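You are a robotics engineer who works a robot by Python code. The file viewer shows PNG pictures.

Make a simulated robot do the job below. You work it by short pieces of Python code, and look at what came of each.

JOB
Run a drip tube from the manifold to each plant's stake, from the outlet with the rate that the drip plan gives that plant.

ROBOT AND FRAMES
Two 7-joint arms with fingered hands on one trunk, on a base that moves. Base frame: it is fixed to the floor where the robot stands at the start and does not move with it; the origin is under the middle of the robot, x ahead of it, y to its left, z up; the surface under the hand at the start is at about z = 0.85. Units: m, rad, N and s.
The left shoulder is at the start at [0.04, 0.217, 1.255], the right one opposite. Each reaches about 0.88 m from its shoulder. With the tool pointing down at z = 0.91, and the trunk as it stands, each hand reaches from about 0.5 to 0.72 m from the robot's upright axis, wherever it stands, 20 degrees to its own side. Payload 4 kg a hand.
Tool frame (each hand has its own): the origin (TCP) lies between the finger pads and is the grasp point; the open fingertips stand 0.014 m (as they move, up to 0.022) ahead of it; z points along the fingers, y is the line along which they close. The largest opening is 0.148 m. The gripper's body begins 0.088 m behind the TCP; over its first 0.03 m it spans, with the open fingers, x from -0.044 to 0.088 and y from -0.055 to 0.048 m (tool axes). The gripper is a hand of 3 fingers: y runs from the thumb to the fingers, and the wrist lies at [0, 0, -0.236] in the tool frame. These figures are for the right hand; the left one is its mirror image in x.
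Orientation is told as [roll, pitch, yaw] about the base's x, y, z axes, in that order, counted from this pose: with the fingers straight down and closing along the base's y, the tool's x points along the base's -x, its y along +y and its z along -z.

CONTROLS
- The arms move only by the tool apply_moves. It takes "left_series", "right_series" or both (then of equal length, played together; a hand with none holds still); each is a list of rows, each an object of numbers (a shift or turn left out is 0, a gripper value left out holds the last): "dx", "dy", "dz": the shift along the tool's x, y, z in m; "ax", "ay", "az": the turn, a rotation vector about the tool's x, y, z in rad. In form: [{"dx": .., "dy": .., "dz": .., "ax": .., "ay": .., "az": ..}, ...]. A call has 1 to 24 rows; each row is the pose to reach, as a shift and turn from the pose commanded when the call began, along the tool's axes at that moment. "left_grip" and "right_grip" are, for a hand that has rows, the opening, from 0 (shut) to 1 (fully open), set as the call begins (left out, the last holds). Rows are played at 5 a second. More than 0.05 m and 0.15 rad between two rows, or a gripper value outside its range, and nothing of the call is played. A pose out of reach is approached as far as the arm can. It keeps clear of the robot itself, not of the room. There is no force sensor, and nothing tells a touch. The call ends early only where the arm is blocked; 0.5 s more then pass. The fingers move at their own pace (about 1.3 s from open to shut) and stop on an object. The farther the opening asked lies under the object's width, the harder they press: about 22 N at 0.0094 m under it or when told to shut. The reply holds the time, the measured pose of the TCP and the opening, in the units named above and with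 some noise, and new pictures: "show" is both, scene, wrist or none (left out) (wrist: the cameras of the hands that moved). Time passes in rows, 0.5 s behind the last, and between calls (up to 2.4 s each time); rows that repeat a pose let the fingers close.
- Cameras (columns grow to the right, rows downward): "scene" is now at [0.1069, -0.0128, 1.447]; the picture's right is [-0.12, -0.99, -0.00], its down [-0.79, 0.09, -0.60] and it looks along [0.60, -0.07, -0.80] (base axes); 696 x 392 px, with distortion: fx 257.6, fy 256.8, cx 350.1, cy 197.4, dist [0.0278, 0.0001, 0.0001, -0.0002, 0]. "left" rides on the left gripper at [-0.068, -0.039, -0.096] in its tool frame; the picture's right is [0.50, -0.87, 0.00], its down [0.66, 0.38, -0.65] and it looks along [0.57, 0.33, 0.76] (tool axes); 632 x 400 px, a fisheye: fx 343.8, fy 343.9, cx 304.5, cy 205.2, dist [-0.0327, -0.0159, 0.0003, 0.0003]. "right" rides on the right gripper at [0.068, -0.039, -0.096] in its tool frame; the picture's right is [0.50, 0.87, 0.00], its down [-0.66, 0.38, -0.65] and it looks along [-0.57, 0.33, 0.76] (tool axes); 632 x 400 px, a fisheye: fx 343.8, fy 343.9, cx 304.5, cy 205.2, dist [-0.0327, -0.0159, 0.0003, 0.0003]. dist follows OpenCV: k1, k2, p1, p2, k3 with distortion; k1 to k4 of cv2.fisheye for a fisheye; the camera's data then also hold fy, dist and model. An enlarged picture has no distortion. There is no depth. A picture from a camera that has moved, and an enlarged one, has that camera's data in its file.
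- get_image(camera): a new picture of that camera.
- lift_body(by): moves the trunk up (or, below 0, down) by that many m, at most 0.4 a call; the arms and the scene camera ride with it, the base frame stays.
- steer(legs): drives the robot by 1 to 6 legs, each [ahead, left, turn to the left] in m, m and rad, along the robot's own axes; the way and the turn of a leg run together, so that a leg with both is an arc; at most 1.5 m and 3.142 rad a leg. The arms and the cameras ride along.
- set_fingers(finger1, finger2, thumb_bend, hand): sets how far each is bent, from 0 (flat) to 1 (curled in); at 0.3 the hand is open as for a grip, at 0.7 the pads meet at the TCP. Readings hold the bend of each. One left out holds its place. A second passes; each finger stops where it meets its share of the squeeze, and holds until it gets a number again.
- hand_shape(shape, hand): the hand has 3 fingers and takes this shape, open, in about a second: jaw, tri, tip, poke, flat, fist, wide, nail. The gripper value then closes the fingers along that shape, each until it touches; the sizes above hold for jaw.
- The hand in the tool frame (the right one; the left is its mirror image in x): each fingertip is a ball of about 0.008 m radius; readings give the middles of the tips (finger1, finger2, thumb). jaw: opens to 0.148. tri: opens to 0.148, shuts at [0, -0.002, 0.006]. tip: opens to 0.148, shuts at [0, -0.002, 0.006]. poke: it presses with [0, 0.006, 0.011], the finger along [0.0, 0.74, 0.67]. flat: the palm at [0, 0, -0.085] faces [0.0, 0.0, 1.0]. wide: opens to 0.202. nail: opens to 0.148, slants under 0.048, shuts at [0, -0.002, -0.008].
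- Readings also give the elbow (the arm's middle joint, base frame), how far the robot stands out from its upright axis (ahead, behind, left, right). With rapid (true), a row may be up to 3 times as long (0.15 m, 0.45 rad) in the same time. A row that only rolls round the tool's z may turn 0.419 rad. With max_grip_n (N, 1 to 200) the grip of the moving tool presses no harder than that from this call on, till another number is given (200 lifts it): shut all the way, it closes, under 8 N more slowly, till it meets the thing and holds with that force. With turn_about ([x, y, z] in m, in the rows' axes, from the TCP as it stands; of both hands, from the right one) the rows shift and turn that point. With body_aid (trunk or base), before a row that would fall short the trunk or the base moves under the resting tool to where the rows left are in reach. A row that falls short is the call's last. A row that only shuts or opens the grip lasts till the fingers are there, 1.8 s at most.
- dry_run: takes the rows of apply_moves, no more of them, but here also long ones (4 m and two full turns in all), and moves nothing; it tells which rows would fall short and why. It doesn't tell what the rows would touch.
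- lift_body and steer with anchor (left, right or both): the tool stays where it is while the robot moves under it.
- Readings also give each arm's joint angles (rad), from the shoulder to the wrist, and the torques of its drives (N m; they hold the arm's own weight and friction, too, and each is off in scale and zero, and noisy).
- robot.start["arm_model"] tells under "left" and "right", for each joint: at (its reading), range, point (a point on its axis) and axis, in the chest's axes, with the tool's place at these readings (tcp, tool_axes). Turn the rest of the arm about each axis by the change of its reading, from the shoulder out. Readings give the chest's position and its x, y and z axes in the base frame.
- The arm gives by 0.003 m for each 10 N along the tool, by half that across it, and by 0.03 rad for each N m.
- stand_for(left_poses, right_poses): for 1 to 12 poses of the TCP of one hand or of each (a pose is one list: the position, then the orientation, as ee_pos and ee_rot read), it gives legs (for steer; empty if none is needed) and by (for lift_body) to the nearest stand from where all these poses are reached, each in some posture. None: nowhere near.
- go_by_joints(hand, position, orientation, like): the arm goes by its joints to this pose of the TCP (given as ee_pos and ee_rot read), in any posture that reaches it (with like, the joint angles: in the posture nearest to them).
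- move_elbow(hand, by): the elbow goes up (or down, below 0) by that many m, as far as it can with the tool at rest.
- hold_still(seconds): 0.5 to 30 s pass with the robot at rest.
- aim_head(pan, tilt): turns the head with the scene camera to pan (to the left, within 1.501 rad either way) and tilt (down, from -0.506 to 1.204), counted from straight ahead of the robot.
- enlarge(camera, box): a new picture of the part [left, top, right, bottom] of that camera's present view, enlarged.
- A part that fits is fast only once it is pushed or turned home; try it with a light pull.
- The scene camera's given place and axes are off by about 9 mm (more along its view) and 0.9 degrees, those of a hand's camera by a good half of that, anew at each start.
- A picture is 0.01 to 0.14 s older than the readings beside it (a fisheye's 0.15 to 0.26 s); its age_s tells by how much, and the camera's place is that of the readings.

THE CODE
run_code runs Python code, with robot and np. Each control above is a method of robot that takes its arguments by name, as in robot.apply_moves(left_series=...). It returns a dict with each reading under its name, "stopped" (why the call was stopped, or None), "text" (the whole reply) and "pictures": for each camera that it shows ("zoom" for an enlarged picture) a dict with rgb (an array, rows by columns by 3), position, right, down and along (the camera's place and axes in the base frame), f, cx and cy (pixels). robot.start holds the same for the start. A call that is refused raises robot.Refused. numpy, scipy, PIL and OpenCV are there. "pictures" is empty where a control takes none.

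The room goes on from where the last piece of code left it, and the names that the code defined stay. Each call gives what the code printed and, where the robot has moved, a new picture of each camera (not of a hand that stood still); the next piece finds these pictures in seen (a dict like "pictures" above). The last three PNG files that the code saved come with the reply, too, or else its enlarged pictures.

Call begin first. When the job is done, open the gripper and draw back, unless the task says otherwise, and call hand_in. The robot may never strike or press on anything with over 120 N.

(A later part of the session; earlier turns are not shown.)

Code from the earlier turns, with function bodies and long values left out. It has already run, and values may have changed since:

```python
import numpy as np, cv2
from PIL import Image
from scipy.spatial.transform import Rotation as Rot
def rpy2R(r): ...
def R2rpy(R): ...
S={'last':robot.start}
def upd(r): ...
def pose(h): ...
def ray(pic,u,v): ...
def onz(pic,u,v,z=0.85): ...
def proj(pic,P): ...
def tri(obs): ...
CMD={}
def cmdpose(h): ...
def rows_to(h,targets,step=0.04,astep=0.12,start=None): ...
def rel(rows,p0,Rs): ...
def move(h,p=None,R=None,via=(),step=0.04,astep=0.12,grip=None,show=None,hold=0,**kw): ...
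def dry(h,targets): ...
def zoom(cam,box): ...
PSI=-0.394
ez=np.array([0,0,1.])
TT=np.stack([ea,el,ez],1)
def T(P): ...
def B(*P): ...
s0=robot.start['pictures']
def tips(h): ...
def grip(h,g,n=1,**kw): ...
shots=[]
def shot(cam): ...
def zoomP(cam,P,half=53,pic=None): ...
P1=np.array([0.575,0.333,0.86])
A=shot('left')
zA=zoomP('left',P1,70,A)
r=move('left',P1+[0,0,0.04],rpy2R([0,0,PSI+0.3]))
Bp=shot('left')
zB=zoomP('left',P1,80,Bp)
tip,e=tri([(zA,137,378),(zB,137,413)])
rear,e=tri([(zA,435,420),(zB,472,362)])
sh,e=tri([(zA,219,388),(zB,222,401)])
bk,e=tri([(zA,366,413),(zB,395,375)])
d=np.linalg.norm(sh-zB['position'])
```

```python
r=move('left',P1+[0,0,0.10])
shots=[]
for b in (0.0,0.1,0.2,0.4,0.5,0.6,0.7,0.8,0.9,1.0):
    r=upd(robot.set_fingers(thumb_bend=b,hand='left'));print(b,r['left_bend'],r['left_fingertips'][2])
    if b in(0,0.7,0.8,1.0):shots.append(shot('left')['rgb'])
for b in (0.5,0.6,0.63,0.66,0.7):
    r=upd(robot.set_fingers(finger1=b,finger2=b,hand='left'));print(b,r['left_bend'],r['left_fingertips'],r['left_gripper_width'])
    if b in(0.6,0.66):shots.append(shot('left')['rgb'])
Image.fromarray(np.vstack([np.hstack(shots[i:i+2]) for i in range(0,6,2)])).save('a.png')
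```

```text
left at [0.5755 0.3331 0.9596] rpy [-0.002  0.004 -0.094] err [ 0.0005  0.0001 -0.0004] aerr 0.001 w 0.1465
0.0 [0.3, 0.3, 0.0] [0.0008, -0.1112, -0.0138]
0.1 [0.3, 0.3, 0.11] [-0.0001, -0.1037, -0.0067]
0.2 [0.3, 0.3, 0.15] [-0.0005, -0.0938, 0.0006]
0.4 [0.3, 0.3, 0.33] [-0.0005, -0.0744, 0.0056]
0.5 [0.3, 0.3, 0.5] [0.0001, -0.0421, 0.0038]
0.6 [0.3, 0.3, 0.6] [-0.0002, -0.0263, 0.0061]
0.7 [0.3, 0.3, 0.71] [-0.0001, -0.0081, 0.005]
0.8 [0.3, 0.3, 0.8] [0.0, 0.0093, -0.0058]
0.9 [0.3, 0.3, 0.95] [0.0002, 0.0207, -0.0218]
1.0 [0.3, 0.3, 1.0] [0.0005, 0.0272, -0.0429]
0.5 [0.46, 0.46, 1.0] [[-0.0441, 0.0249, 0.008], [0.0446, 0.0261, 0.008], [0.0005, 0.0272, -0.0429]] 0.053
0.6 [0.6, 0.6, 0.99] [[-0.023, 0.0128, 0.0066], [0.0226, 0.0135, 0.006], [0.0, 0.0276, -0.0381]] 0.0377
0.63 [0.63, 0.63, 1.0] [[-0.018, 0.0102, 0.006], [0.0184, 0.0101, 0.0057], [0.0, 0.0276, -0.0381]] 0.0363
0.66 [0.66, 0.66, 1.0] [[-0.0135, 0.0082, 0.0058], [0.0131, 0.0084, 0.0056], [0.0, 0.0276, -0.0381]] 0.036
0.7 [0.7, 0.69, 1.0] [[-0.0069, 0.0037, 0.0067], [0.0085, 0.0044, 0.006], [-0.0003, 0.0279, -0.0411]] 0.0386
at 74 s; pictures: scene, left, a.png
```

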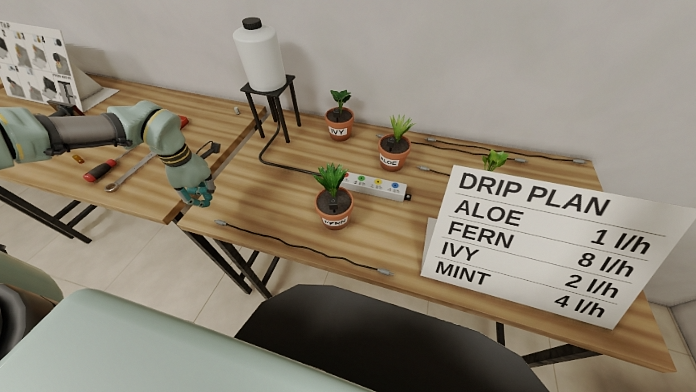

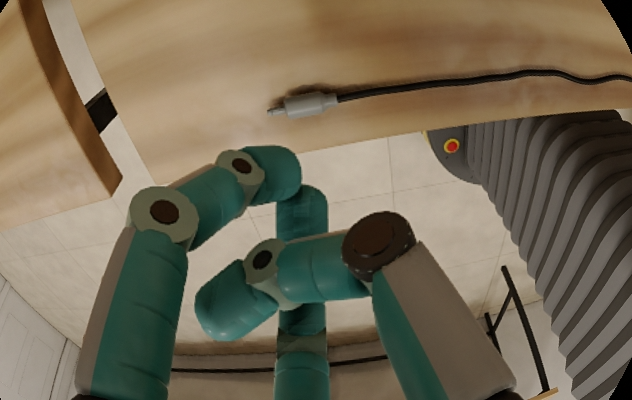

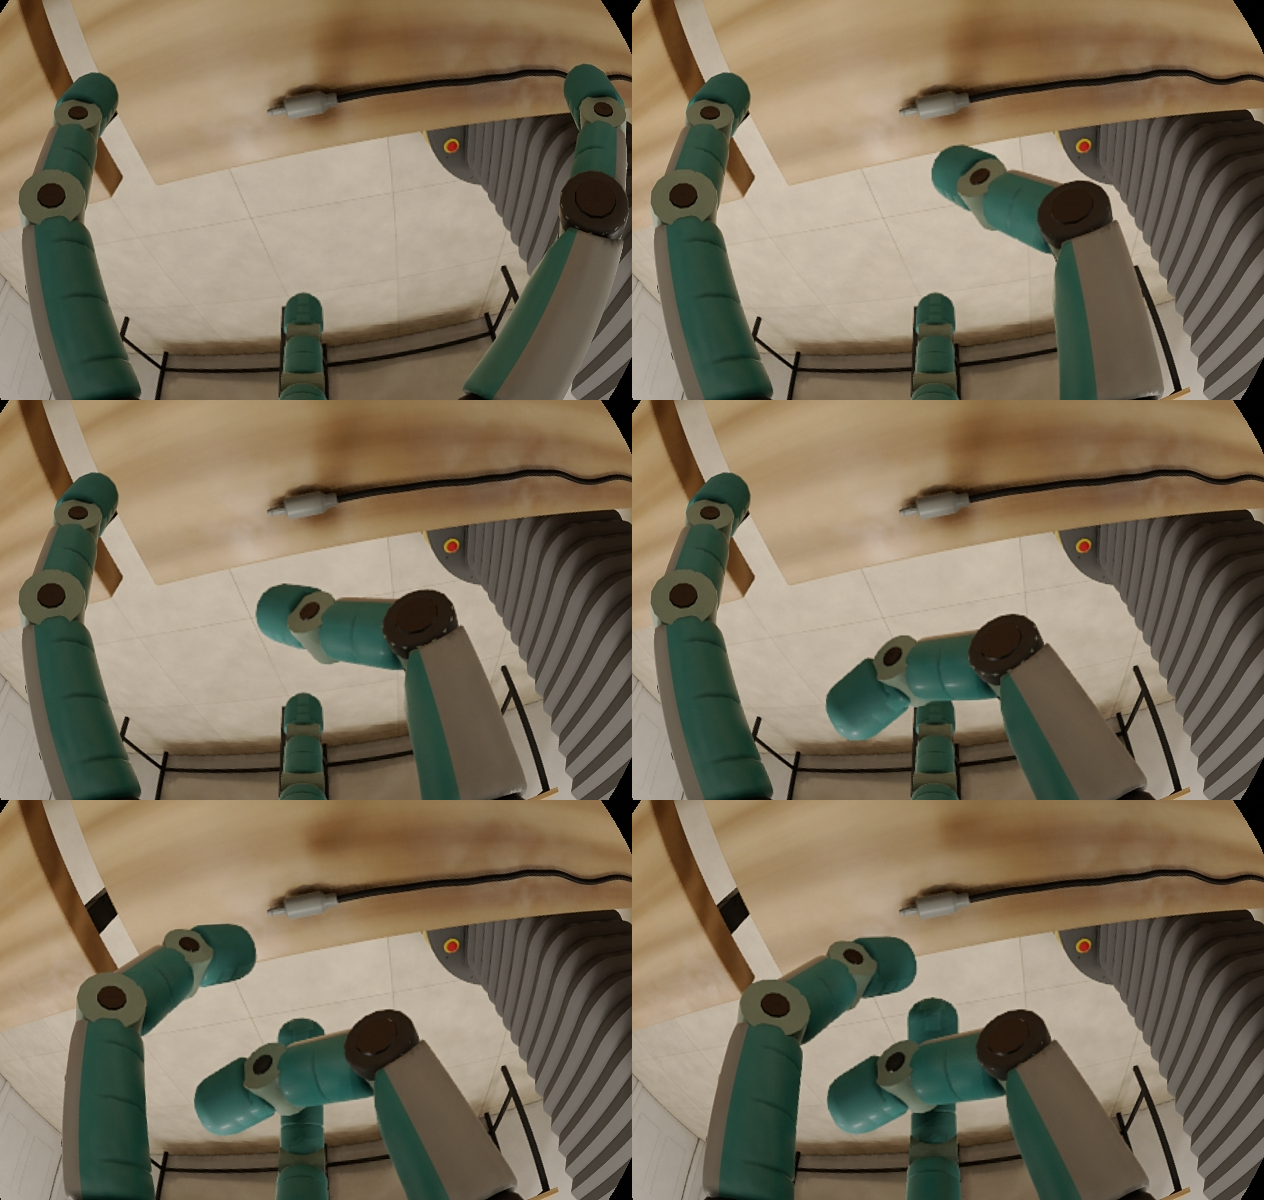

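```python
CAMP={'left':np.array([-0.068,-0.039,-0.096]),'right':np.array([0.068,-0.039,-0.096])}
def _ax(r,d,a):
    M=np.array([r,d,a],float).T;U,_,Vt=np.linalg.svd(M);return U@Vt
CAMR={'left':_ax([0.5,-0.866,0],[0.655,0.378,-0.654],[0.567,0.327,0.756]),'right':_ax([0.5,0.866,0],[-0.655,0.378,-0.654],[-0.567,0.327,0.756])}
upd(robot.hand_shape(shape='jaw',hand='left'))
def Rt(roll,pitch,yaw): return TT@rpy2R([roll,pitch,yaw])   # orientation in the table frame
sc=shot('scene')
MAN0=onz(sc,375,183,0.885);print(T(MAN0))
def lookpose(h,P,R,d,off=(0,0)):
    w=R@CAMR[h]@np.array([off[0],off[1],1.]);w/=np.linalg.norm(w)
    return P-w*d-R@CAMP[h],R
cands=[]
for rpy,d,off in [((0,-0.5,0.5),0.40,(0,-0.3)),((0,-0.8,0.5),0.40,(0,0)),((0,-0.3,-0.3),0.40,(0.3,-0.4)),((0,-0.3,-1.0),0.40,(-0.3,-0.4)),((0,0,-1.6),0.42,(0,-0.4)),((0.3,-0.5,1.2),0.42,(0,-0.3)),((0,-0.3,1.8),0.42,(0,-0.4))]:
    p,R=lookpose('left',MAN0,Rt(*rpy),d,off);print(rpy,T(p),'cam',T(p+R@CAMP['left']),'wrist',T(p-0.236*R[:,2]));cands.append((p,R))
```

```text
[0.6735 0.1087 0.885 ]
(0, -0.5, 0.5) [0.6378 0.0403 1.1564] cam [0.6685 0.0126 1.2733] wrist [ 0.5385 -0.0139  1.3635]
(0, -0.8, 0.5) [0.6846 0.0101 1.1427] cam [ 0.6844 -0.0344  1.2584] wrist [ 0.536  -0.0711  1.3071]
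(0, -0.3, -0.3) [0.7046 0.1713 1.1692] cam [0.7281 0.1233 1.281 ] wrist [0.638  0.1919 1.3946]
(0, -0.3, -1.0) [0.5259 0.1224 1.1375] cam [0.5128 0.0705 1.2493] wrist [0.4882 0.181  1.363 ]
(0, 0, -1.6) [0.6425 0.0587 1.186 ] cam [ 0.6015 -0.0081  1.282 ] wrist [0.6425 0.0587 1.422 ]
(0.3, -0.5, 1.2) [0.7749 0.0115 1.1524] cam [0.8438 0.0075 1.2554] wrist [ 0.8007 -0.1145  1.3503]
(0, -0.3, 1.8) [0.7115 0.0761 1.1875] cam [0.7411 0.1206 1.2993] wrist [0.7273 0.0082 1.413 ]
at 76 s; pictures: scene, left
```

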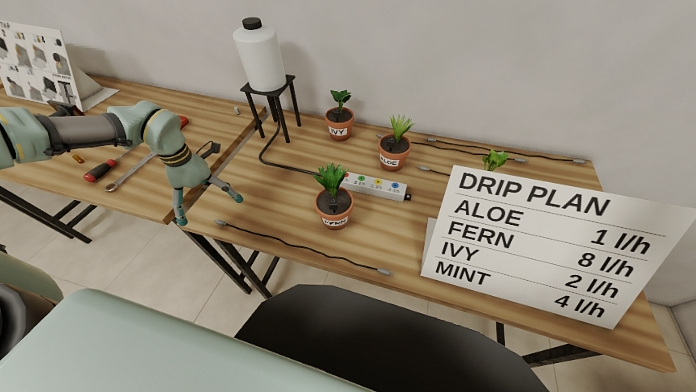

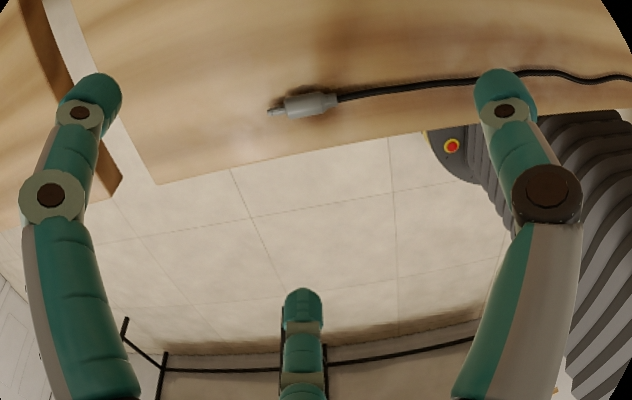

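```python
AM=robot.start['arm_model']
def fk(h,q):
    m=AM[h];R=np.eye(3);t=np.zeros(3);pts=[];axs=[]
    for i in range(7):
        a=np.array(m['axis'][i]);a=a/np.linalg.norm(a);p=np.array(m['point'][i])
        pts.append(R@p+t);axs.append(R@a)
        Ri=Rot.from_rotvec(a*(q[i]-m['at'][i])).as_matrix()
        t=t+R@(p-Ri@p);R=R@Ri
    Ra=np.array(m['tool_axes']).T;U,_,Vt=np.linalg.svd(Ra);Ra=U@Vt
    return R@np.array(m['tcp'])+t,R@Ra,np.array(pts),np.array(axs)
def chest(r=None):
    r=r or S['last'];M=np.array(r['chest axes']).T;U,_,Vt=np.linalg.svd(M);return np.array(r['chest position']),U@Vt
for h in('left','right'):
    c,Rc=chest();p,R,pts,_=fk(h,S['last'][h+'_joint angles']);print(c+Rc@p-pose(h)[0],Rot.from_matrix((Rc@R).T@pose(h)[1]).as_rotvec(),c+Rc@pts[3],S['last'][h+'_elbow'])
tp=dict(s0['left']);tp.update(position=CAMP['left'],right=CAMR['left'][:,0],down=CAMR['left'][:,1],along=CAMR['left'][:,2])
def onx(u,v,x):
    o,w=ray(tp,u,v);return o+w*(x-o[0])/w[0]
for n,pts in dict(jaw64=[(372,168),(478,195)],open=[(523,106),(545,188)],curl=[(262,259),(378,239)],nail=[(406,154),(507,188)]).items():
    print(n,[onx(u,v,-0.008) for u,v in pts])
print('tip outline',[onx(u,v,0) for u,v in [(322,160),(330,142),(345,135),(330,180),(352,197),(390,148)]])
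print(proj(tp,[0,-0.0188,0.006]),proj(tp,[-0.016,0.009,0.006]),proj(tp,[0.016,0.009,0.006]))
```

```text
[-0.0026  0.0029  0.0018] [-0.0037  0.0031 -0.0004] [0.3586 0.4664 1.3209] [0.3574, 0.464, 1.3213]
[-0.0035  0.0054  0.0027] [ 0.0003  0.0013 -0.0022] [-0.1614 -0.5231  1.4937] [-0.1625, -0.528, 1.4918]
jaw64 [array([-0.008 , -0.0277, -0.0124]), array([-0.008 , -0.0513, -0.0394])]
open [array([-0.008 , -0.0794, -0.0142]), array([-0.008 , -0.067 , -0.0462])]
curl [array([-0.008 ,  0.0099, -0.0316]), array([-0.008 , -0.0248, -0.0401])]
nail [array([-0.008 , -0.0388, -0.0129]), array([-0.008 , -0.0586, -0.0412])]
tip outline [array([ 0.    , -0.0077,  0.0173]), array([ 0.    , -0.012 ,  0.0278]), array([ 0.    , -0.019 ,  0.0278]), array([ 0.    , -0.0103,  0.0024]), array([ 0.    , -0.0174, -0.0114]), array([ 0.    , -0.0344,  0.0054])]
[350.3213 164.6963] [261.1631 164.7609] [305.501  220.9026]
at 76 s; pictures: none, as the robot has not moved
```

```python
PC=np.array([0.566,0.340,0.857])
def grab(cam,P,half=60,n=1):
    # an enlarged picture around P with the hand's readings
    pic=shot(cam);z=zoomP(cam,P,half,pic);z['cam']=cam;z['full']=pic
    z['camR']=_ax(pic['right'],pic['down'],pic['along']);z['camp']=np.array(pic['position'])
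    return z
views=[]
for rpy,d,off in [((0,0,0.4),0.2,(0,-0.2)),((0,-0.4,1.2),0.2,(0.2,-0.1)),((0,-0.2,2.0),0.22,(-0.3,-0.2)),((0.4,-0.3,0.6),0.3,(0,0)),((0,-0.5,-0.2),0.2,(-0.2,0.1)),((0,0,-0.9),0.2,(0.3,-0.2)),((-0.3,-0.3,-1.6),0.22,(0,-0.1)),((0,0,-2.2),0.24,(0,-0.3))]:
    p,R=lookpose('left',PC,Rt(*rpy),d,off);print(rpy,T(p),'cam',T(p+R@CAMP['left']),'wrist',T(p-0.236*R[:,2]))
    if p[2]<0.915: print('low');continue
    move('left',p,R);upd(robot.hold_still(seconds=0.5))
    views.append(grab('left',PC,60))
def tile(ims,nc=3,sz=420,name='a.png'):
    ims=[cv2.resize(i,(sz,int(sz*i.shape[0]/i.shape[1])),interpolation=cv2.INTER_AREA) for i in ims]
    H=max(i.shape[0] for i in ims);ims=[np.pad(i,((0,H-i.shape[0]),(0,0),(0,0))) for i in ims]
    while len(ims)%nc:ims.append(ims[0]*0)
    Image.fromarray(np.vstack([np.hstack(ims[i:i+nc]) for i in range(0,len(ims),nc)])).save(name)
tile([v['rgb'] for v in views],4,320)
```

```text
(0, 0, 0.4) [0.4122 0.5285 0.935 ] cam [0.49   0.5191 1.031 ] wrist [0.4122 0.5285 1.171 ]
left at [0.5825 0.3299 0.9341] rpy [-0.004 -0.002  0.008] err [-0.001   0.0001 -0.0009] aerr 0.005 w 0.1475
(0, -0.4, 1.2) [0.3843 0.5562 0.9355] cam [0.4298 0.5656 1.0504] wrist [0.351  0.4705 1.1529]
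left at [0.5689 0.366  0.9363] rpy [-0.006 -0.398  0.809] err [ 0.0006 -0.      0.0008] aerr 0.006 w 0.1475
(0, -0.2, 2.0) [0.4637 0.5353 0.9411] cam [0.4794 0.5948 1.0487] wrist [0.4832 0.4927 1.1724]
left at [0.6324 0.3172 0.9417] rpy [ 0.003 -0.204  1.608] err [-0.0013  0.0009  0.0006] aerr 0.006 w 0.1474
(0.4, -0.3, 0.6) [0.5083 0.483  0.9803] cam [0.5854 0.447  1.0704] wrist [0.5072 0.3709 1.188 ]
left at [0.6557 0.2514 0.983 ] rpy [ 0.398 -0.303  0.202] err [0.0009 0.0005 0.0027] aerr 0.006 w 0.1474
(0, -0.5, -0.2) [0.3916 0.464  0.9083] cam [0.3973 0.423  1.0251] wrist [0.2807 0.4864 1.1154]
low
(0, 0, -0.9) [0.4501 0.5234 0.9279] cam [0.4619 0.4459 1.0239] wrist [0.4501 0.5234 1.1639]
left at [0.6148 0.3103 0.9272] rpy [ 0.001  0.    -1.291] err [-0.0018 -0.0002 -0.0007] aerr 0.003 w 0.1474
(-0.3, -0.3, -1.6) [0.3933 0.5171 0.9527] cam [0.3834 0.4829 1.0715] wrist [0.4649 0.5817 1.1681]
short 0.04403637237482938 t: 90.6
left_ee_pos: [0.6008, 0.3182, 0.9344]
left_ee_rot: [-0.113, -0.066, -1.518]
left_gripper_width: 0.1474
left_shape: jaw
left_bend: [0.3, 0.3, 0.3]
left_fingertips: [[-0.0714, 0.0413, 0.0067], [0.0708, 0.0413, 0.0059], [-0.0004, -0.0823, 0.0067]]
left_joint angles: [1.59, 1.178, -2.18, 1.325, -1.616, 1.253, -3.009]
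left_joint torques: [11.56, -0.23, 5.2, 0.18, 0.14, 0.02, -0.03]
left_elbow: 
left at [0.6008 0.3182 0.9344] rpy [-0.113 -0.066 -1.518] err [ 0.0392 -0.0083 -0.0183] aerr 0.589 w 0.1474
(0, 0, -2.2) [0.3739 0.5233 0.98  ] cam [0.3023 0.4913 1.076 ] wrist [0.3739 0.5233 1.216 ]
short 0.07321941486426718 t: 91.8
left_ee_pos: [0.599, 0.3164, 0.935]
left_ee_rot: [-0.105, -0.066, -1.526]
left_gripper_width: 0.1474
left_shape: jaw
left_bend: [0.3, 0.3, 0.3]
left_fingertips: [[-0.0714, 0.0413, 0.0067], [0.0708, 0.0413, 0.0059], [-0.0004, -0.0823, 0.0067]]
left_joint angles: [1.602, 1.168, -2.229, 1.325, -1.583, 1.206, -3.005]
left_joint torques: [12.23, 0.32, 4.59, 0.44, -0.03, -0.13, 0.03]
left_elbow:
left at [0.599  0.3164 0.935 ] rpy [-0.105 -0.066 -1.526] err [ 0.0529 -0.0233 -0.045 ] aerr 1.071 w 0.1474
at 92 s; pictures: scene, left, a.png
```

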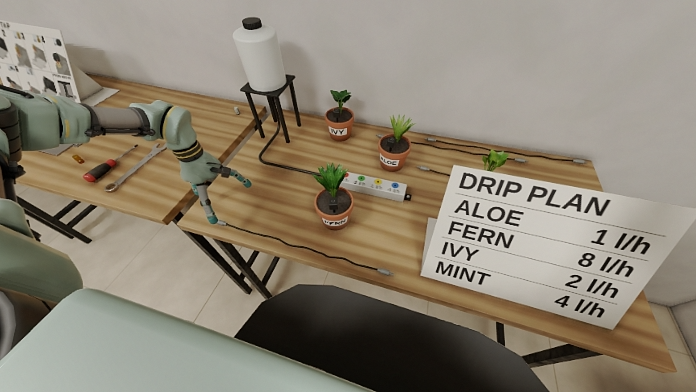

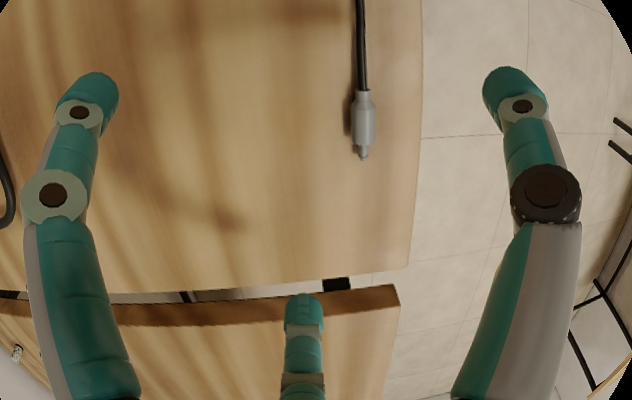

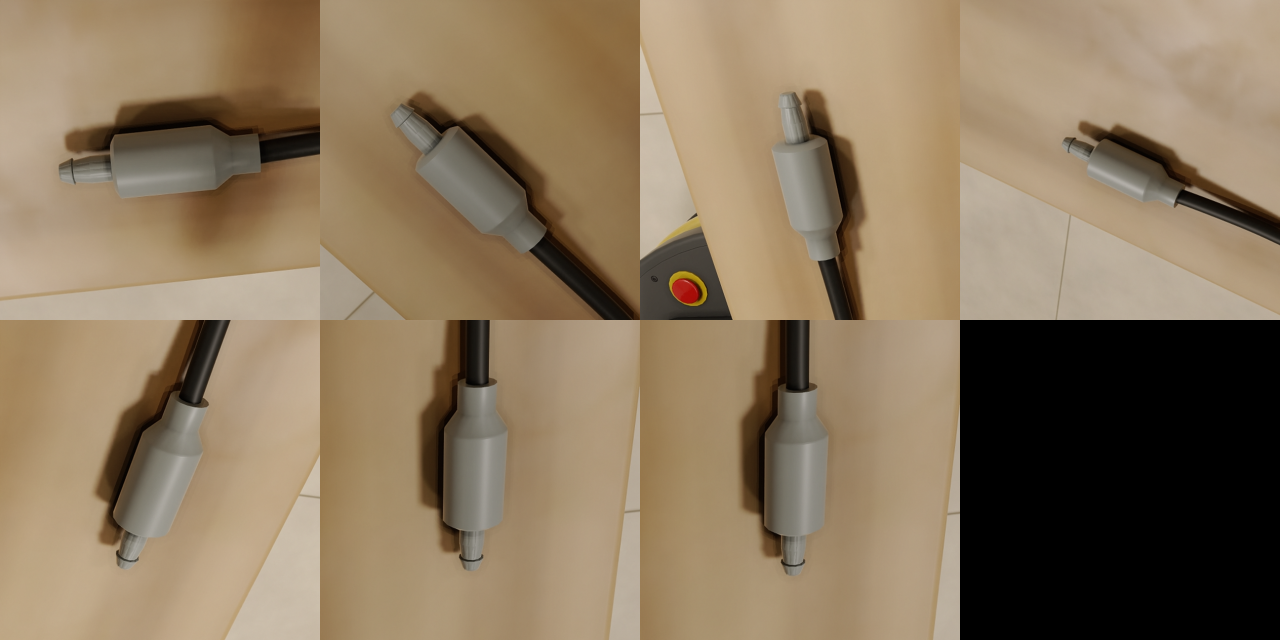

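```python
from scipy.optimize import least_squares
from scipy.spatial import ConvexHull
ps=[shot('left') for i in range(4)]
print(np.array([p['position'] for p in ps]).std(0),np.array([p['along'] for p in ps]).std(0))
CAL={'left':np.zeros(6),'right':np.zeros(6),'scene':np.zeros(6)}
def corr(z,c=None,cam=None):
    c=CAL[cam or z['cam']] if c is None else c
    Rz=_ax(z['right'],z['down'],z['along']);Rc=z.get('camR',Rz)
    Rn=Rc@Rot.from_rotvec(c[3:]).as_matrix()@Rc.T@Rz
    o=dict(z);o.update(position=np.array(z['position'])+Rc@c[:3],right=Rn[:,0],down=Rn[:,1],along=Rn[:,2]);return o
def plugmask(z,seed):
    im=cv2.GaussianBlur(z['rgb'],(3,3),0).astype(float)
    sat=(im[...,0]-im[...,2])/(im.max(2)+1);v=im.mean(2)
    m=((sat<0.27)&(v>52)&(im[...,0]>0.85*im[...,1])).astype(np.uint8)
    m=cv2.morphologyEx(m,cv2.MORPH_CLOSE,np.ones((5,5),np.uint8));m=cv2.morphologyEx(m,cv2.MORPH_OPEN,np.ones((3,3),np.uint8))
    n,lab=cv2.connectedComponents(m);k=lab[int(seed[1]),int(seed[0])]
    m=(lab==k).astype(np.uint8)
    cs,_=cv2.findContours(m,cv2.RETR_EXTERNAL,cv2.CHAIN_APPROX_NONE)
    return max(cs,key=len)[:,0,:].astype(float)
PROF=np.array([[0,.0018],[.003,.0028],[.0032,.0022],[.008,.0029],[.012,.0029],[.0121,.006],[.013,.007],[.034,.007],[.038,.0043],[.044,.0042]])
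ang=np.linspace(0,2*np.pi,24,endpoint=False)
def plugpolys(z,tip,d,prof=None):
    prof=PROF if prof is None else prof
    a=np.cross(d,[0.3,0.2,0.9]);a/=np.linalg.norm(a);b=np.cross(d,a)
    P=np.concatenate([tip-d*s+r*(np.outer(np.cos(ang),a)+np.outer(np.sin(ang),b)) for s,r in prof])
    U=proj(z,P).reshape(len(prof),-1,2)
    return [ConvexHull(np.concatenate([U[i],U[j]])) for i,j in SEGS]
SEGS=[(0,1),(2,3),(3,4),(5,6),(6,7),(7,8),(8,9)]
def sdist(polys,pts):
    return np.min([(pts@h.equations[:,:2].T+h.equations[:,2]).max(1) for h in polys],0)
def dvec(az,elv): return np.array([np.cos(elv)*np.cos(az),np.cos(elv)*np.sin(az),np.sin(elv)])
cons=[plugmask(v,proj(v,PC))[::5] for v in views]
def mkprof(x):
    rt,s1,r1,rn,s2,rb,s3,s4,rk,s5=x
    return np.array([[0,rt],[s1,r1],[s1+.0002,r1-.0006],[.008,rn],[s2,rn],[s2,rb-.001],[s2+.001,rb],[s3,rb],[s4,rk],[s5,rk]])
x0=np.r_[0.5742,0.3616,0.857,1.25,0,np.zeros(6),.0018,.003,.0028,.0029,.012,.007,.034,.038,.0042,.044,np.zeros(2*len(views))]
def res(x):
    out=[]
    for i,(v,c) in enumerate(zip(views,cons)):
        o=x[21+2*i:23+2*i]
        out.append(sdist(plugpolys(corr(v,x[5:11]),x[:3],dvec(x[3],x[4]),mkprof(x[11:21])),c+o)*0.3)
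        out.append(o/3)
    out.append(x[5:8]/0.005);out.append(x[8:11]/0.01)
    return np.concatenate(out)
sol=least_squares(res,x0,loss='soft_l1',x_scale=np.r_[[1e-3]*3,1e-2,1e-2,[1e-3]*3,[3e-3]*3,[3e-4]*10,[1]*(2*len(views))],max_nfev=40)
print(sol.x[:5],sol.x[5:11],sol.x[11:21],sol.x[21:],np.median(np.abs(sol.fun))/0.3)
cov=np.linalg.inv(sol.jac.T@sol.jac);print(np.sqrt(np.diag(cov))[:11])
def draw(z,polys=(),pts=()):
    im=z['rgb'].copy()
    for h in polys: cv2.polylines(im,[(h.points[h.vertices]*16).astype(np.int32)],True,(255,0,0),1,cv2.LINE_AA,4)
    for p in pts: cv2.circle(im,(int(p[0]),int(p[1])),1,(0,255,0),-1)
    return im
x=sol.x
tile([draw(v,plugpolys(corr(v,x[5:11]),x[:3],dvec(x[3],x[4]),mkprof(x[11:21])),c) for v,c in zip(views[:6],cons)],3,420)
```

```text
[0. 0. 0.] [0. 0. 0.]
[0.5928 0.4223 0.7954 1.0196 0.3578] [ 0.0147  0.0123  0.0281  0.1967 -0.0497 -0.0195] [ 0.086   0.0048 -0.0006  0.003   0.0761  0.0077  0.1     0.0825  0.0067
  0.1187] [ -1.9964  34.2672 -67.6809 138.1393  86.2818  -1.796   41.1967 -50.012
  -5.9628 -81.3085   0.2143   7.6337   1.3815  -0.3807] 6.320316213954925
Traceback (most recent call last):
  File "code15", line 48, in <module>
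    cov=np.linalg.inv(sol.jac.T@sol.jac);print(np.sqrt(np.diag(cov))[:11])
numpy.linalg.LinAlgError: Singular matrix
at 92 s; pictures: none, as the robot has not moved
```

```python
def draw(z,polys=(),pts=()):
    im=z['rgb'].copy()
    for h in polys: cv2.polylines(im,[(h.points[h.vertices]*16).astype(np.int32)],True,(255,0,0),1,cv2.LINE_AA,4)
    for p in pts: cv2.circle(im,(int(p[0]),int(p[1])),2,(0,255,0),-1)
    return im
x=x0
tile([draw(v,plugpolys(corr(v,x[5:11]),x[:3],dvec(x[3],x[4]),mkprof(x[11:21])),c) for v,c in zip(views[:6],cons)],3,420)
v=views[0]['rgb'];print(v[200:420:12,340])
```

```text
[[ 93  66  38]
 [ 63  41  18]
 [ 56  35  16]
 [ 45  28  13]
 [  9   4   2]
 [ 78  62  43]
 [ 82  68  50]
 [ 80  70  55]
 [ 97  90  77]
 [108 103  90]
 [115 111  97]
 [125 121 108]
 [142 137 129]
 [141 138 129]
 [134 131 120]
 [140 131 118]
 [137 107  77]
 [143 114  80]
 [147 118  83]]
at 92 s; pictures: a.png
```

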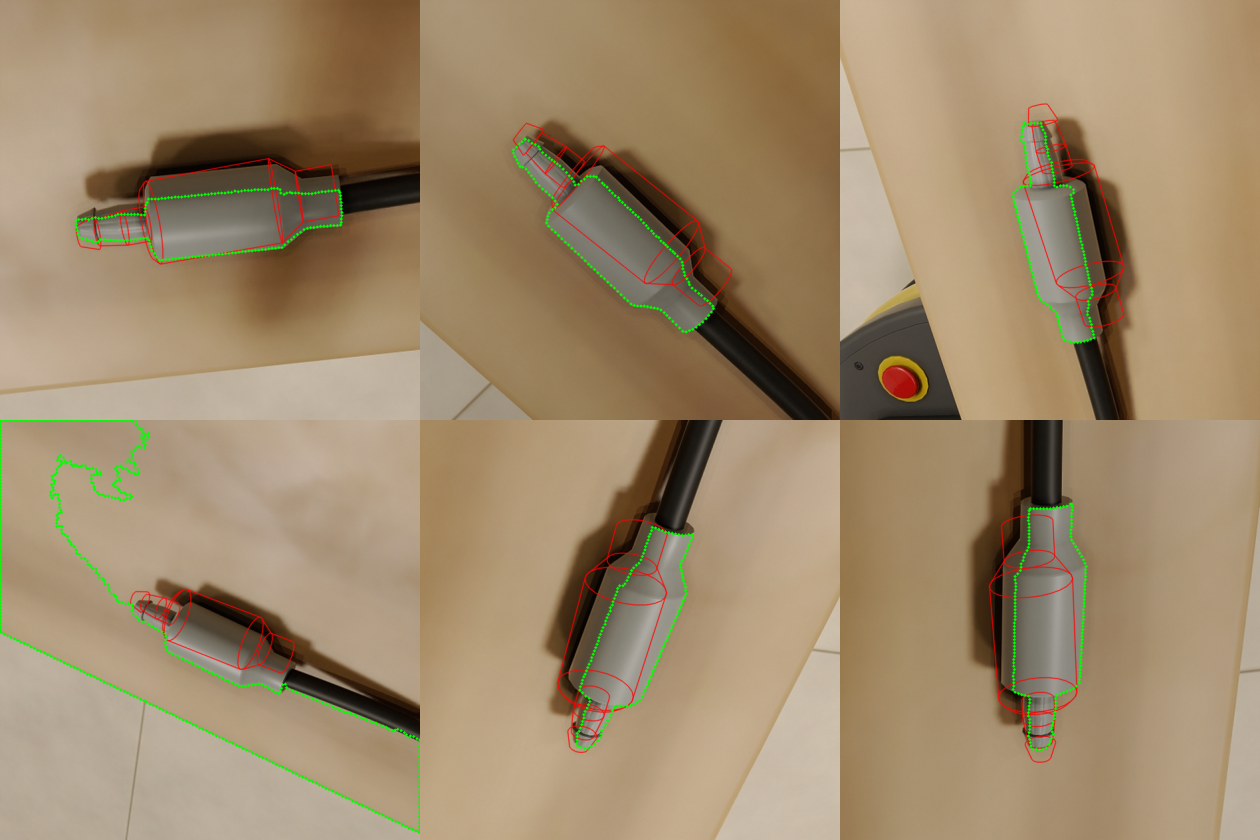

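```python
k=632/420
man=[((77,230),(342,200)),((102,144),(283,316)),((193,126),(242,337)),((138,188),(289,260)),((166,322),(253,107)),((199,324),(207,83))]
def res(x):
    o=[]
    for v,(a,b) in zip(views,man):
        z=corr(v,x[6:12]);o+= [(proj(z,x[:3])-k*np.array(a))/3,(proj(z,x[3:6])-k*np.array(b))/3]
    return np.concatenate(o+[x[6:9]/0.005,x[9:12]/0.01])
s=least_squares(res,np.r_[tip,rear,np.zeros(6)],x_scale=1e-3);print(s.x,s.fun*3)
from scipy.ndimage import map_coordinates,gaussian_filter
def outline(polys,sp=6):
    P=[];N=[]
    for i,h in enumerate(polys):
        V=h.points[h.vertices];V=np.vstack([V,V[:1]]);L=np.r_[0,np.cumsum(np.linalg.norm(np.diff(V,axis=0),axis=1))]
        t=np.arange(sp/2,L[-1],sp);p=np.stack([np.interp(t,L,V[:,0]),np.interp(t,L,V[:,1])],1)
        e=(p@h.equations[:,:2].T+h.equations[:,2]).argmax(1);n=h.equations[e,:2]
        keep=sdist([g for j,g in enumerate(polys) if j!=i],p+n*1.5)>0.5
        P.append(p[keep]);N.append(n[keep])
    return np.vstack(P),np.vstack(N)
def edges(z,polys,rng=8,thr=2.0):
    im=z.get('sm')
    if im is None: im=z['sm']=gaussian_filter(z['rgb'].astype(float),(1,1,0))
    P,N=outline(polys);t=np.arange(-rng-4,rng+4.01,0.5)
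    Q=P[:,None,:]+N[:,None,:]*t[None,:,None]
    I=np.stack([map_coordinates(im[...,c],[Q[...,1],Q[...,0]],order=1,mode='nearest') for c in range(3)],-1)
    G=np.linalg.norm(I[:,2:]-I[:,:-2],axis=2);tt=t[1:-1]
    ins=np.roll(I,6,axis=1)[:,1:-1]
    sat=np.abs(ins[...,0]-ins[...,2])/(ins.max(2)+1);grey=(sat<0.5)&(ins.mean(2)>35)&(ins[...,0]>0.8*ins[...,1])
    Sc=np.sqrt(G)*grey*(np.abs(tt)<=rng)*np.exp(-0.5*(tt/rng)**2)
    j=Sc.argmax(1);ok=(G[np.arange(len(j)),j]>thr)&(Sc.max(1)>0)
    return (P+N*tt[j][:,None])[ok]
d=s.x[:3]-s.x[3:6];d/=np.linalg.norm(d)
x=np.r_[s.x[:3],np.arctan2(d[1],d[0]),np.arcsin(d[2]),s.x[6:12],.0018,.003,.0028,.0029,.012,.007,.034,.038,.0042,.044,np.zeros(2*len(views))]
xp=x.copy()
def res(x):
    out=[]
    for i,(v,c) in enumerate(zip(views,cons)):
        o=x[21+2*i:23+2*i]
        out.append(sdist(plugpolys(corr(v,x[5:11]),x[:3],dvec(x[3],x[4]),mkprof(x[11:21])),c+o)*0.5)
        out.append(o/3)
    out+= [x[5:8]/0.005,x[8:11]/0.01,(x[11:21]-xp[11:21])/0.001]
    return np.concatenate(out)
for rng in(10,6,4):
    cons=[]
    for i,v in enumerate(views):
        z=corr(v,x[5:11]);z['cx']-=x[21+2*i];z['cy']-=x[22+2*i]
        cons.append(edges(v,plugpolys(z,x[:3],dvec(x[3],x[4]),mkprof(x[11:21])),rng))
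    sol=least_squares(res,x,loss='soft_l1',x_scale=np.r_[[1e-3]*3,1e-2,1e-2,[1e-3]*3,[3e-3]*3,[3e-4]*10,[1]*(2*len(views))],max_nfev=15);x=sol.x
    print(x[:5],x[5:11],x[11:21],x[21:],np.median(np.abs(sol.fun))/0.5)
cov=np.linalg.inv(sol.jac.T@sol.jac);print(np.sqrt(np.diag(cov))[:11])
tile([draw(v,plugpolys(corr(v,x[5:11]),x[:3],dvec(x[3],x[4]),mkprof(x[11:21])),c) for v,c in zip(views[:6],cons)],3,420)
```

```text
[ 0.5732  0.3595  0.8557  0.556   0.3195  0.8561  0.0014 -0.0002  0.0046
  0.0069 -0.0017  0.0018] [  9.6732   8.6721   1.8305  15.3338   5.9932  -0.7095   5.8905  -1.515
  -5.0659 -10.228   -4.9043  -7.5874   2.3213  -0.4711   1.1789  -1.2561
  -7.2173  -5.5607  -8.0492 -11.7407  -1.0142   6.3259  -1.1548   5.3653
   0.853   -0.1364   2.7441   2.0631  -0.5118   0.5428]
[ 0.573   0.3598  0.8573  1.1576 -0.0045] [ 0.0023 -0.0008  0.0017 -0.0012 -0.0058  0.0027] [0.0016 0.0031 0.0028 0.003  0.0123 0.0069 0.034  0.0382 0.0042 0.044 ] [ 2.8642  9.746   1.0533 -0.3795 -7.0163 -2.4619  0.0572 -1.9314 -1.8533
 -2.7182  2.1927  5.8846 -2.2117  0.6842] 0.5253998439438092
[0.5729 0.3597 0.8576 1.1568 0.0004] [ 0.0022  0.      0.0017  0.0023 -0.0054  0.0032] [0.0018 0.0029 0.0029 0.003  0.0121 0.0069 0.0337 0.038  0.0042 0.0438] [ 2.9797  8.2506  1.428  -1.1295 -7.8034 -3.0814 -0.1961 -0.1977 -1.984
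 -3.482   2.455   6.31   -2.1954  0.188 ] 0.38638449998740043
[0.573  0.3598 0.8575 1.1571 0.0017] [ 0.0021 -0.0001  0.0014  0.0019 -0.0048  0.0031] [0.0018 0.0029 0.0029 0.003  0.0121 0.007  0.0338 0.038  0.0042 0.0439] [ 3.8685  7.9147  1.663  -1.1375 -6.3282 -2.8774  0.0241 -0.817  -2.7274
 -3.0518  2.097   6.9536 -2.5583  0.9034] 0.4674277226421637
[0.0002 0.0003 0.0012 0.005  0.0044 0.0006 0.0008 0.0016 0.003  0.0031
 0.0051]
at 92 s; pictures: a.png
```

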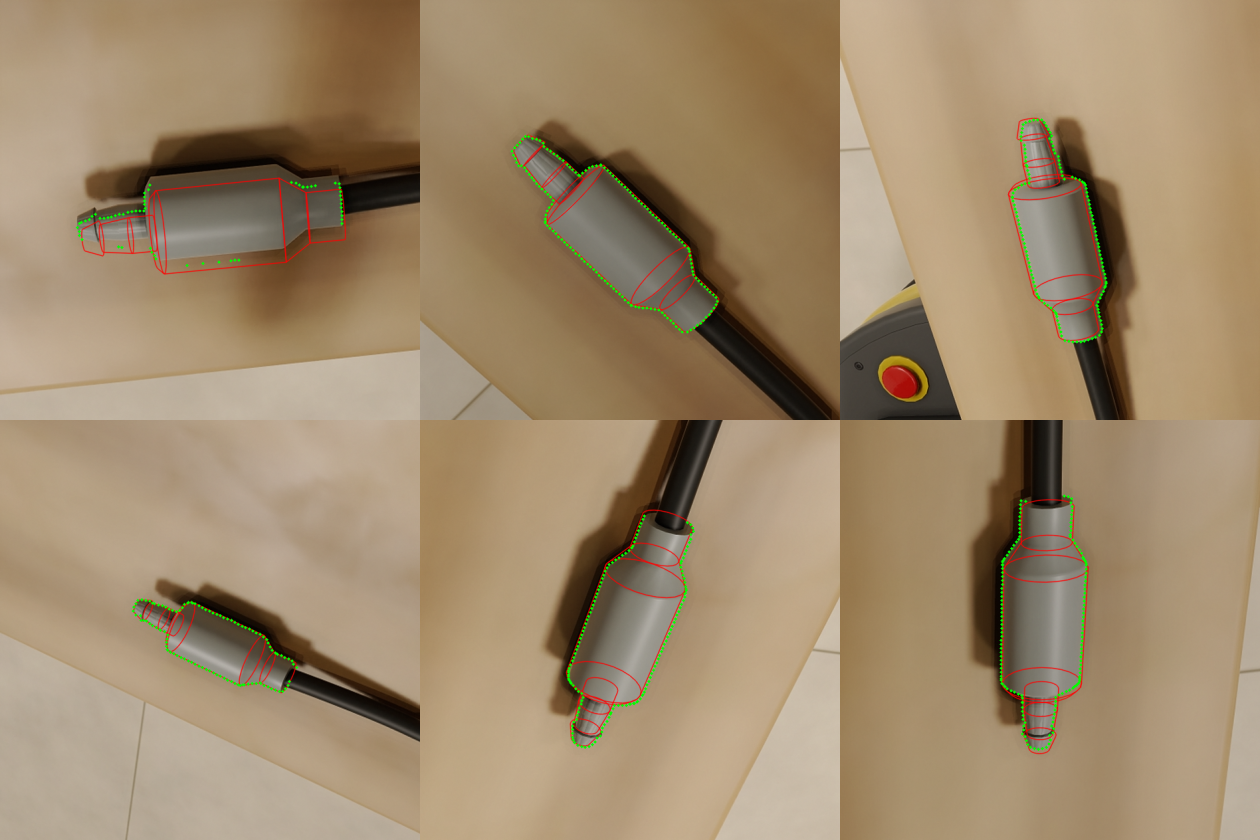

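```python
PROF=mkprof([.0018,.003,.0029,.003,.012,.007,.034,.038,.0042,.044])
CAL['left']=x[5:11].copy()
rs=[];cp=[];ca=[];qs=[];zz=[]
for i in range(8):
    r=upd(robot.hold_still(seconds=0.5));rs.append(r['left_ee_pos']+r['left_ee_rot']+list(r['robot x, y, heading'])+list(r['chest position']));qs.append(r['left_joint angles'])
    p=shot('left');cp.append(np.r_[p['position'],p['along']]);zz.append(cv2.cvtColor(p['rgb'],cv2.COLOR_RGB2GRAY).astype(np.float32)[60:200,280:440])
rs=np.array(rs);print(rs);print(rs.std(0));print(np.array(cp).std(0));print(np.array(qs).std(0))
print([np.round(cv2.phaseCorrelate(zz[0],z)[0],2) for z in zz])
print(np.array(cp)[:,:3]-np.array([r[:3]+rpy2R(r[3:6])@CAMP['left'] for r in rs]))
```

```text
[[ 0.599   0.3166  0.9351 -0.105  -0.066  -1.526   0.0003 -0.0028 -0.401
   0.0037 -0.0009  1.3357]
 [ 0.599   0.3166  0.9351 -0.105  -0.066  -1.526   0.0003 -0.0028 -0.401
   0.0037 -0.0009  1.3357]
 [ 0.599   0.3166  0.9351 -0.105  -0.066  -1.526   0.0003 -0.0028 -0.401
   0.0037 -0.0009  1.3357]
 [ 0.599   0.3166  0.9351 -0.105  -0.066  -1.526   0.0003 -0.0028 -0.401
   0.0037 -0.0009  1.3357]
 [ 0.599   0.3166  0.9351 -0.105  -0.066  -1.526   0.0003 -0.0028 -0.401
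   0.0037 -0.0009  1.3357]
 [ 0.599   0.3166  0.9351 -0.105  -0.066  -1.526   0.0003 -0.0028 -0.401
   0.0037 -0.0009  1.3357]
 [ 0.599   0.3166  0.9351 -0.105  -0.066  -1.526   0.0003 -0.0028 -0.401
   0.0037 -0.0009  1.3357]
 [ 0.599   0.3166  0.9351 -0.105  -0.066  -1.526   0.0003 -0.0028 -0.401
   0.0037 -0.0009  1.3357]]
[0. 0. 0. 0. 0. 0. 0. 0. 0. 0. 0. 0.]
[0. 0. 0. 0. 0. 0.]
[0. 0. 0. 0. 0. 0. 0.]
[array([0., 0.]), array([-0.17, -0.07]), array([-0.18, -0.06]), array([-0.13, -0.04]), array([-0.12, -0.06]), array([-0.09, -0.04]), array([-0.15, -0.05]), array([-0.13, -0.03])]
[[-0.0013  0.0012  0.0003]
 [-0.0013  0.0012  0.0003]
 [-0.0013  0.0012  0.0003]
 [-0.0013  0.0012  0.0003]
 [-0.0013  0.0012  0.0003]
 [-0.0013  0.0012  0.0003]
 [-0.0013  0.0012  0.0003]
 [-0.0013  0.0012  0.0003]]
at 96 s; pictures: scene
```

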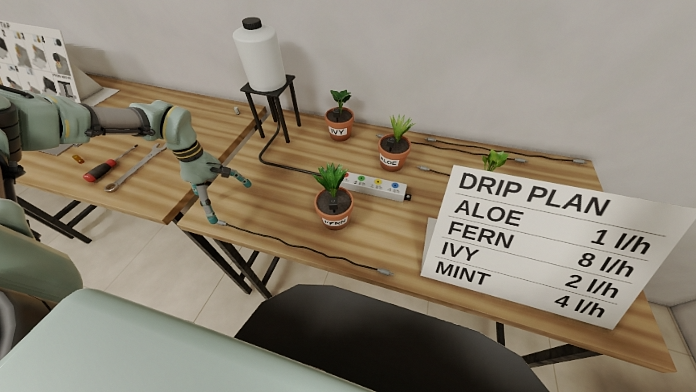

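```python
def rotm(a,t):
    K=np.array([[0,-a[2],a[1]],[a[2],0,-a[0]],[-a[1],a[0],0]]);return np.eye(3)+np.sin(t)*K+(1-np.cos(t))*K@K
MM={}
for h in('left','right'):
    m=AM[h];Ra=np.array(m['tool_axes']).T;U,_,Vt=np.linalg.svd(Ra)
    MM[h]=dict(a=[np.array(a)/np.linalg.norm(a) for a in m['axis']],p=np.array(m['point']),at=np.array(m['at']),tcp=np.array(m['tcp']),Ra=U@Vt,lo=np.array(m['range'])[:,0],hi=np.array(m['range'])[:,1])
def fk(h,q):
    m=MM[h];R=np.eye(3);t=np.zeros(3);pts=np.zeros((7,3));axs=np.zeros((7,3))
    for i in range(7):
        a=m['a'][i];p=m['p'][i];pts[i]=R@p+t;axs[i]=R@a
        Ri=rotm(a,q[i]-m['at'][i]);t=t+R@(p-Ri@p);R=R@Ri
    return R@m['tcp']+t,R@m['Ra'],pts,axs
def rv(M):
    v=np.array([M[2,1]-M[1,2],M[0,2]-M[2,0],M[1,0]-M[0,1]])/2;s=np.linalg.norm(v);c=(np.trace(M)-1)/2
    if s<1e-6: return v if c>0 else Rot.from_matrix(M).as_rotvec()
    return v/s*np.arctan2(s,c)
def ik(h,p,R,q0,ch=None,it=30):
    c,Rc=ch or chest();m=MM[h];p=Rc.T@(p-c);R=Rc.T@R;q=np.array(q0,float)
    for k in range(it):
        pp,RR,pts,axs=fk(h,q);e=np.r_[p-pp,0.3*rv(R@RR.T)]
        if np.linalg.norm(e)<3e-4:break
        J=np.vstack([np.cross(axs,pp-pts).T,0.3*axs.T])
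        W=np.ones(7)
        for _ in range(2):
            Jw=J*W;dq=W*(Jw.T@np.linalg.solve(Jw@Jw.T+1e-4*np.eye(6),e))
            W[((q>=m['hi']-0.021)&(dq>0))|((q<=m['lo']+0.021)&(dq<0))]=0
        dq*=min(1,0.4/(np.abs(dq).max()+1e-9));q=np.clip(q+dq,m['lo']+0.02,m['hi']-0.02)
    return q,np.linalg.norm(e)
# obstacles in the table frame
CYL={'fernpot':(0.505,0.195,0.057,0.945),'fernleaf':(0.525,0.205,0.05,1.08),'fernstake':(0.476,0.184,0.016,0.99),
 'aloepot':(0.82,0.075,0.057,0.945),'aloeleaf':(0.835,0.07,0.045,1.06),'ivypot':(0.93,0.32,0.057,0.945),'ivyleaf':(0.945,0.32,0.045,1.06),
 'mintpot':(0.74,-0.21,0.057,0.945),'mintleaf':(0.76,-0.21,0.045,1.06),'tank':(0.9,0.56,0.12,1.38)}
BOX={'table':([0.36,-0.62,0.8],[1.04,2.5,0.85]),'wall':([1.06,-2,0],[2,3,3]),'man':([0.645,0.0,0.85],[0.695,0.21,0.885]),
 'signA':([0.40,-0.53,0.85],[0.62,-0.07,0.95]),'signB':([0.44,-0.53,0.95],[0.60,-0.07,1.04]),'signC':([0.49,-0.53,1.04],[0.58,-0.07,1.135])}
def handspheres(h,rho=(0.02,0.02,0.042)):
    sx=-1 if h=='left' else 1;L=[]
    for (ux,uy),r_ in zip([(0.866*sx,0.5),(-0.866*sx,0.5),(0,-1)],rho):
        u=np.array([ux,uy,0]);z=np.array([0,0,1.]);f=(r_-0.018)/0.064
        L+=[(u*r_+z*0.006,0.008,'tip'),(u*(0.027+0.052*f)-z*0.013,0.009,'j3'),(u*(0.051+0.016*f)-z*0.041,0.012,'j2'),(u*(0.046+0.008*f)-z*0.07,0.012,'link'),(u*0.04-z*0.10,0.016,'root')]
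    L+=[(np.array([0,0,-0.125]),0.045,'palm'),(np.array([0,0,-0.175]),0.04,'flange'),(np.array([0,0,-0.236]),0.055,'wrist'),(np.array([0.075*sx,-0.043,-0.108]),0.022,'cam'),(np.array([0.075*sx,-0.043,-0.15]),0.018,'cam2')]
    return L
def obsdist(P,rad,names,skip=()):
    P=P@TT;out=[]
    for n,(a,l,r_,zt) in CYL.items():
        if n in skip:continue
        dr=np.hypot(P[:,0]-a,P[:,1]-l)-r_;dz=P[:,2]-zt
        d=np.where((dr<0)&(dz<0),np.maximum(dr,dz),np.hypot(np.maximum(dr,0),np.maximum(dz,0)))-rad;i=d.argmin();out.append((round(float(d[i]),3),n,names[i]))
    for n,(lo,hi) in BOX.items():
        if n in skip:continue
        e=np.maximum(np.array(lo)-P,P-np.array(hi));d=np.linalg.norm(np.maximum(e,0),axis=1)+np.minimum(e.max(1),0)-rad;i=d.argmin();out.append((round(float(d[i]),3),n,names[i]))
    return sorted(out)
def armspheres(h,p,R,q=None,ch=None,rho=(0.02,0.02,0.042)):
    L=[(p+R@c,r_,n) for c,r_,n in handspheres(h,rho)]
    if q is not None:
        c,Rc=ch or chest();pts=fk(h,q)[2]@Rc.T+c
        for t in np.linspace(0.2,1,6):L.append((pts[1]+(pts[3]-pts[1])*t,0.065,'upper'))
        for t in np.linspace(0.15,0.9,6):L.append((pts[3]+(p-0.236*R[:,2]-pts[3])*t,0.055,'fore'))
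    return np.array([l[0] for l in L]),np.array([l[1] for l in L]),[l[2] for l in L]
def clear(h,p,R,q=None,ch=None,rho=(0.02,0.02,0.042),skip=()):
    return obsdist(*armspheres(h,p,R,q,ch,rho),skip)
def sim(h,targets,q=None,start=None,ch=None,rho=(0.02,0.02,0.042),verbose=True,skip=()):
    q=np.array(S['last'][h+'_joint angles']) if q is None else q
    start=start or cmdpose(h);ok=True
    for tg in targets:
        worst={};em=0
        for p,R in rows_to(h,[tg],0.03,0.12,start):
            q,e=ik(h,p,R,q,ch);em=max(em,e)
            for d,n,w in clear(h,p,R,q,ch,rho,skip):
                if d<worst.get(n,(9,))[0]:worst[n]=(d,n,w)
        start=(np.array(tg[0]),tg[1]);ok&=em<0.003
        if verbose:print(T(tg[0]),'q',np.round(q,2),'err',round(em,3),sorted(worst.values())[:3])
    return q,ok
def postures(h,p,R,ch=None,n=40,rho=(0.02,0.02,0.042)):
    m=MM[h];rg=np.random.default_rng(0);out=[]
    for i in range(n):
        q,e=ik(h,p,R,rg.uniform(m['lo'],m['hi']),ch,60)
        if e<0.002:
            c,Rc=ch or chest();el_=c+Rc@fk(h,q)[2][3]
            out.append((float(np.minimum(q-m['lo'],m['hi']-q).min()),q,T(el_)))
    return sorted(out,key=lambda o:-o[0])
PIN=np.array([0,0.0087,0.006])
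def pickR(d,th):
    d=np.array([d[0],d[1],0]);d/=np.linalg.norm(d)
    z=d*np.sin(th)-ez*np.cos(th);y=-(d*np.cos(th)+ez*np.sin(th));return np.stack([np.cross(y,z),y,z],1)
def insR(az,th):
    # az: table-frame azimuth of the level part of the tool's z
    hh=B(np.cos(az),np.sin(az),0);z=-ez*np.sin(th)+hh*np.cos(th);y=ez*np.cos(th)+hh*np.sin(th);return np.stack([np.cross(y,z),y,z],1)
def sync(h=None):
    for k in([h] if h else ['left','right']):CMD[k]=pose(k)
def move(h,p=None,R=None,via=(),step=0.04,astep=0.12,grip=None,show=None,hold=0,blend=0.35,quiet=False,**kw):
    p0,Rs=CMD[h]
    if p is None:p=p0
    if R is None:R=Rs
    rows=rows_to(h,list(via)+[(p,R)],step,astep,CMD[h]);rows+=[rows[-1]]*hold;r=None;S['ok']=True
    while rows:
        ch,rows=rows[:24],rows[24:]
        a={h+'_series':rel(ch,*CMD[h])}
        if grip is not None:a[h+'_grip']=grip
        if show and not rows:a['show']=show
        r=upd(robot.apply_moves(**a,**kw));pe,Re=pose(h);CMD[h]=ch[-1]
        e=np.linalg.norm(pe-ch[-1][0]);ae=np.linalg.norm(rv(Re.T@ch[-1][1]))
        if r.get('stopped') or e>0.012 or ae>0.05:
            print('SHORT',round(e,4),round(ae,3),[l for l in r['text'].split('\n') if ': [' not in l and '_shape' not in l]);sync(h);S['ok']=False;break
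        if blend: CMD[h]=(CMD[h][0]+blend*(pe-CMD[h][0]),CMD[h][1]@Rot.from_rotvec(blend*rv(CMD[h][1].T@Re)).as_matrix())
    if not quiet:print(h,'at T',T(pe),'err',T(pe-np.array(p)),'aerr',round(np.linalg.norm(rv(Re.T@R)),3),'q',np.round(r[h+'_joint angles'],2))
    return r
sync()
TIP1=np.array([0.573,0.3598,0.8572]);D1=dvec(1.157,0)
TH=np.radians(55)
Rp=pickR(D1,TH);pp=TIP1-D1*0.026+ez*0.002-Rp@PIN
print(T(pp),clear('left',pp,Rp)[:3])
for o in postures('left',pp,Rp)[:8]:print(o)
print(S['last']['left_joint angles'])
up=np.array([0.58,0.33,1.03])
sim('left',[(up,rpy2R([0,0,-0.5])),(up,rpy2R([0,0,1.2])),(up,rpy2R([0,0,2.7])),(pp+ez*0.08,Rp),(pp,Rp)],rho=(0.03,0.03,0.042))
```

```text
[0.3905 0.5263 0.8698] [(0.0, 'table', 'tip'), (0.083, 'fernleaf', 'wrist'), (0.084, 'fernpot', 'wrist')]
(0.7662512844300369, array([ 0.1047,  0.3648, -0.0679,  1.6154,  0.1162, -2.0947, -0.919 ]), array([0.1077, 0.3468, 0.9989]))
(0.5210277685189415, array([ 0.186 ,  0.6326, -0.4545,  1.6152,  0.603 , -2.3413, -0.4344]), array([0.1251, 0.4236, 1.0435]))
(0.4982361739382406, array([ 0.2104,  0.6694, -0.5212,  1.6151,  2.0455,  2.3641,  1.008 ]), array([0.13  , 0.4332, 1.0519]))
(0.2788856606453467, array([ 0.6371,  0.9053, -1.3085,  1.6151,  2.5835,  2.3246,  1.543 ]), array([0.1971, 0.4873, 1.1405]))
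(0.17380396968554448, array([ 0.309 , -0.2276,  0.7421,  1.6154,  1.6619,  1.2506,  0.6347]), array([0.1713, 0.1553, 0.9996]))
(0.16576740174578486, array([ 1.3026, -0.2272,  2.3999,  1.616 , -1.7066,  0.2872, -2.8009]), array([0.3821, 0.1542, 1.2194]))
(0.082053027415175, array([ 1.1958, -0.3194,  2.1997,  1.6168,  1.6437, -0.0823,  0.4483]), array([0.3636, 0.1252, 1.1901]))
(0.053760576635936363, array([ 1.151 , -0.3477,  2.1217,  1.6156,  2.514 , -0.0106, -0.4102]), array([0.3553, 0.1165, 1.1785]))
[1.604, 1.168, -2.229, 1.328, -1.585, 1.206, -3.004]
[0.4089 0.5274 1.03  ] q [ 1.93  1.35 -2.25  1.65 -1.94  1.47 -1.83] err 0.0 [(0.079, 'table', 'tip'), (0.183, 'fernleaf', 'cam'), (0.213, 'fernpot', 'cam')]
[0.4089 0.5274 1.03  ] q [ 1.85  1.36 -2.14  1.65 -1.98  1.51 -0.14] err 0.0 [(0.166, 'table', 'tip'), (0.218, 'fernleaf', 'cam'), (0.251, 'fernpot', 'tip')]
[0.4089 0.5274 1.03  ] q [ 1.77  1.37 -2.05  1.65 -2.    1.54  1.35] err 0.0 [(0.166, 'table', 'tip'), (0.227, 'fernleaf', 'j2'), (0.255, 'fernpot', 'j2')]
[0.3905 0.5263 0.9498] q [ 1.58  0.81 -2.55  1.83 -2.84  1.91  2.29] err 0.004 [(0.076, 'table', 'tip'), (0.084, 'fernleaf', 'wrist'), (0.129, 'fernstake', 'wrist')]
[0.3905 0.5263 0.8698] q [ 1.35  0.73 -2.5   1.62 -2.84  1.77  2.4 ] err 0.001 [(-0.004, 'table', 'tip'), (0.083, 'fernleaf', 'wrist'), (0.084, 'fernpot', 'wrist')]
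at 96 s; pictures: none, as the robot has not moved
```

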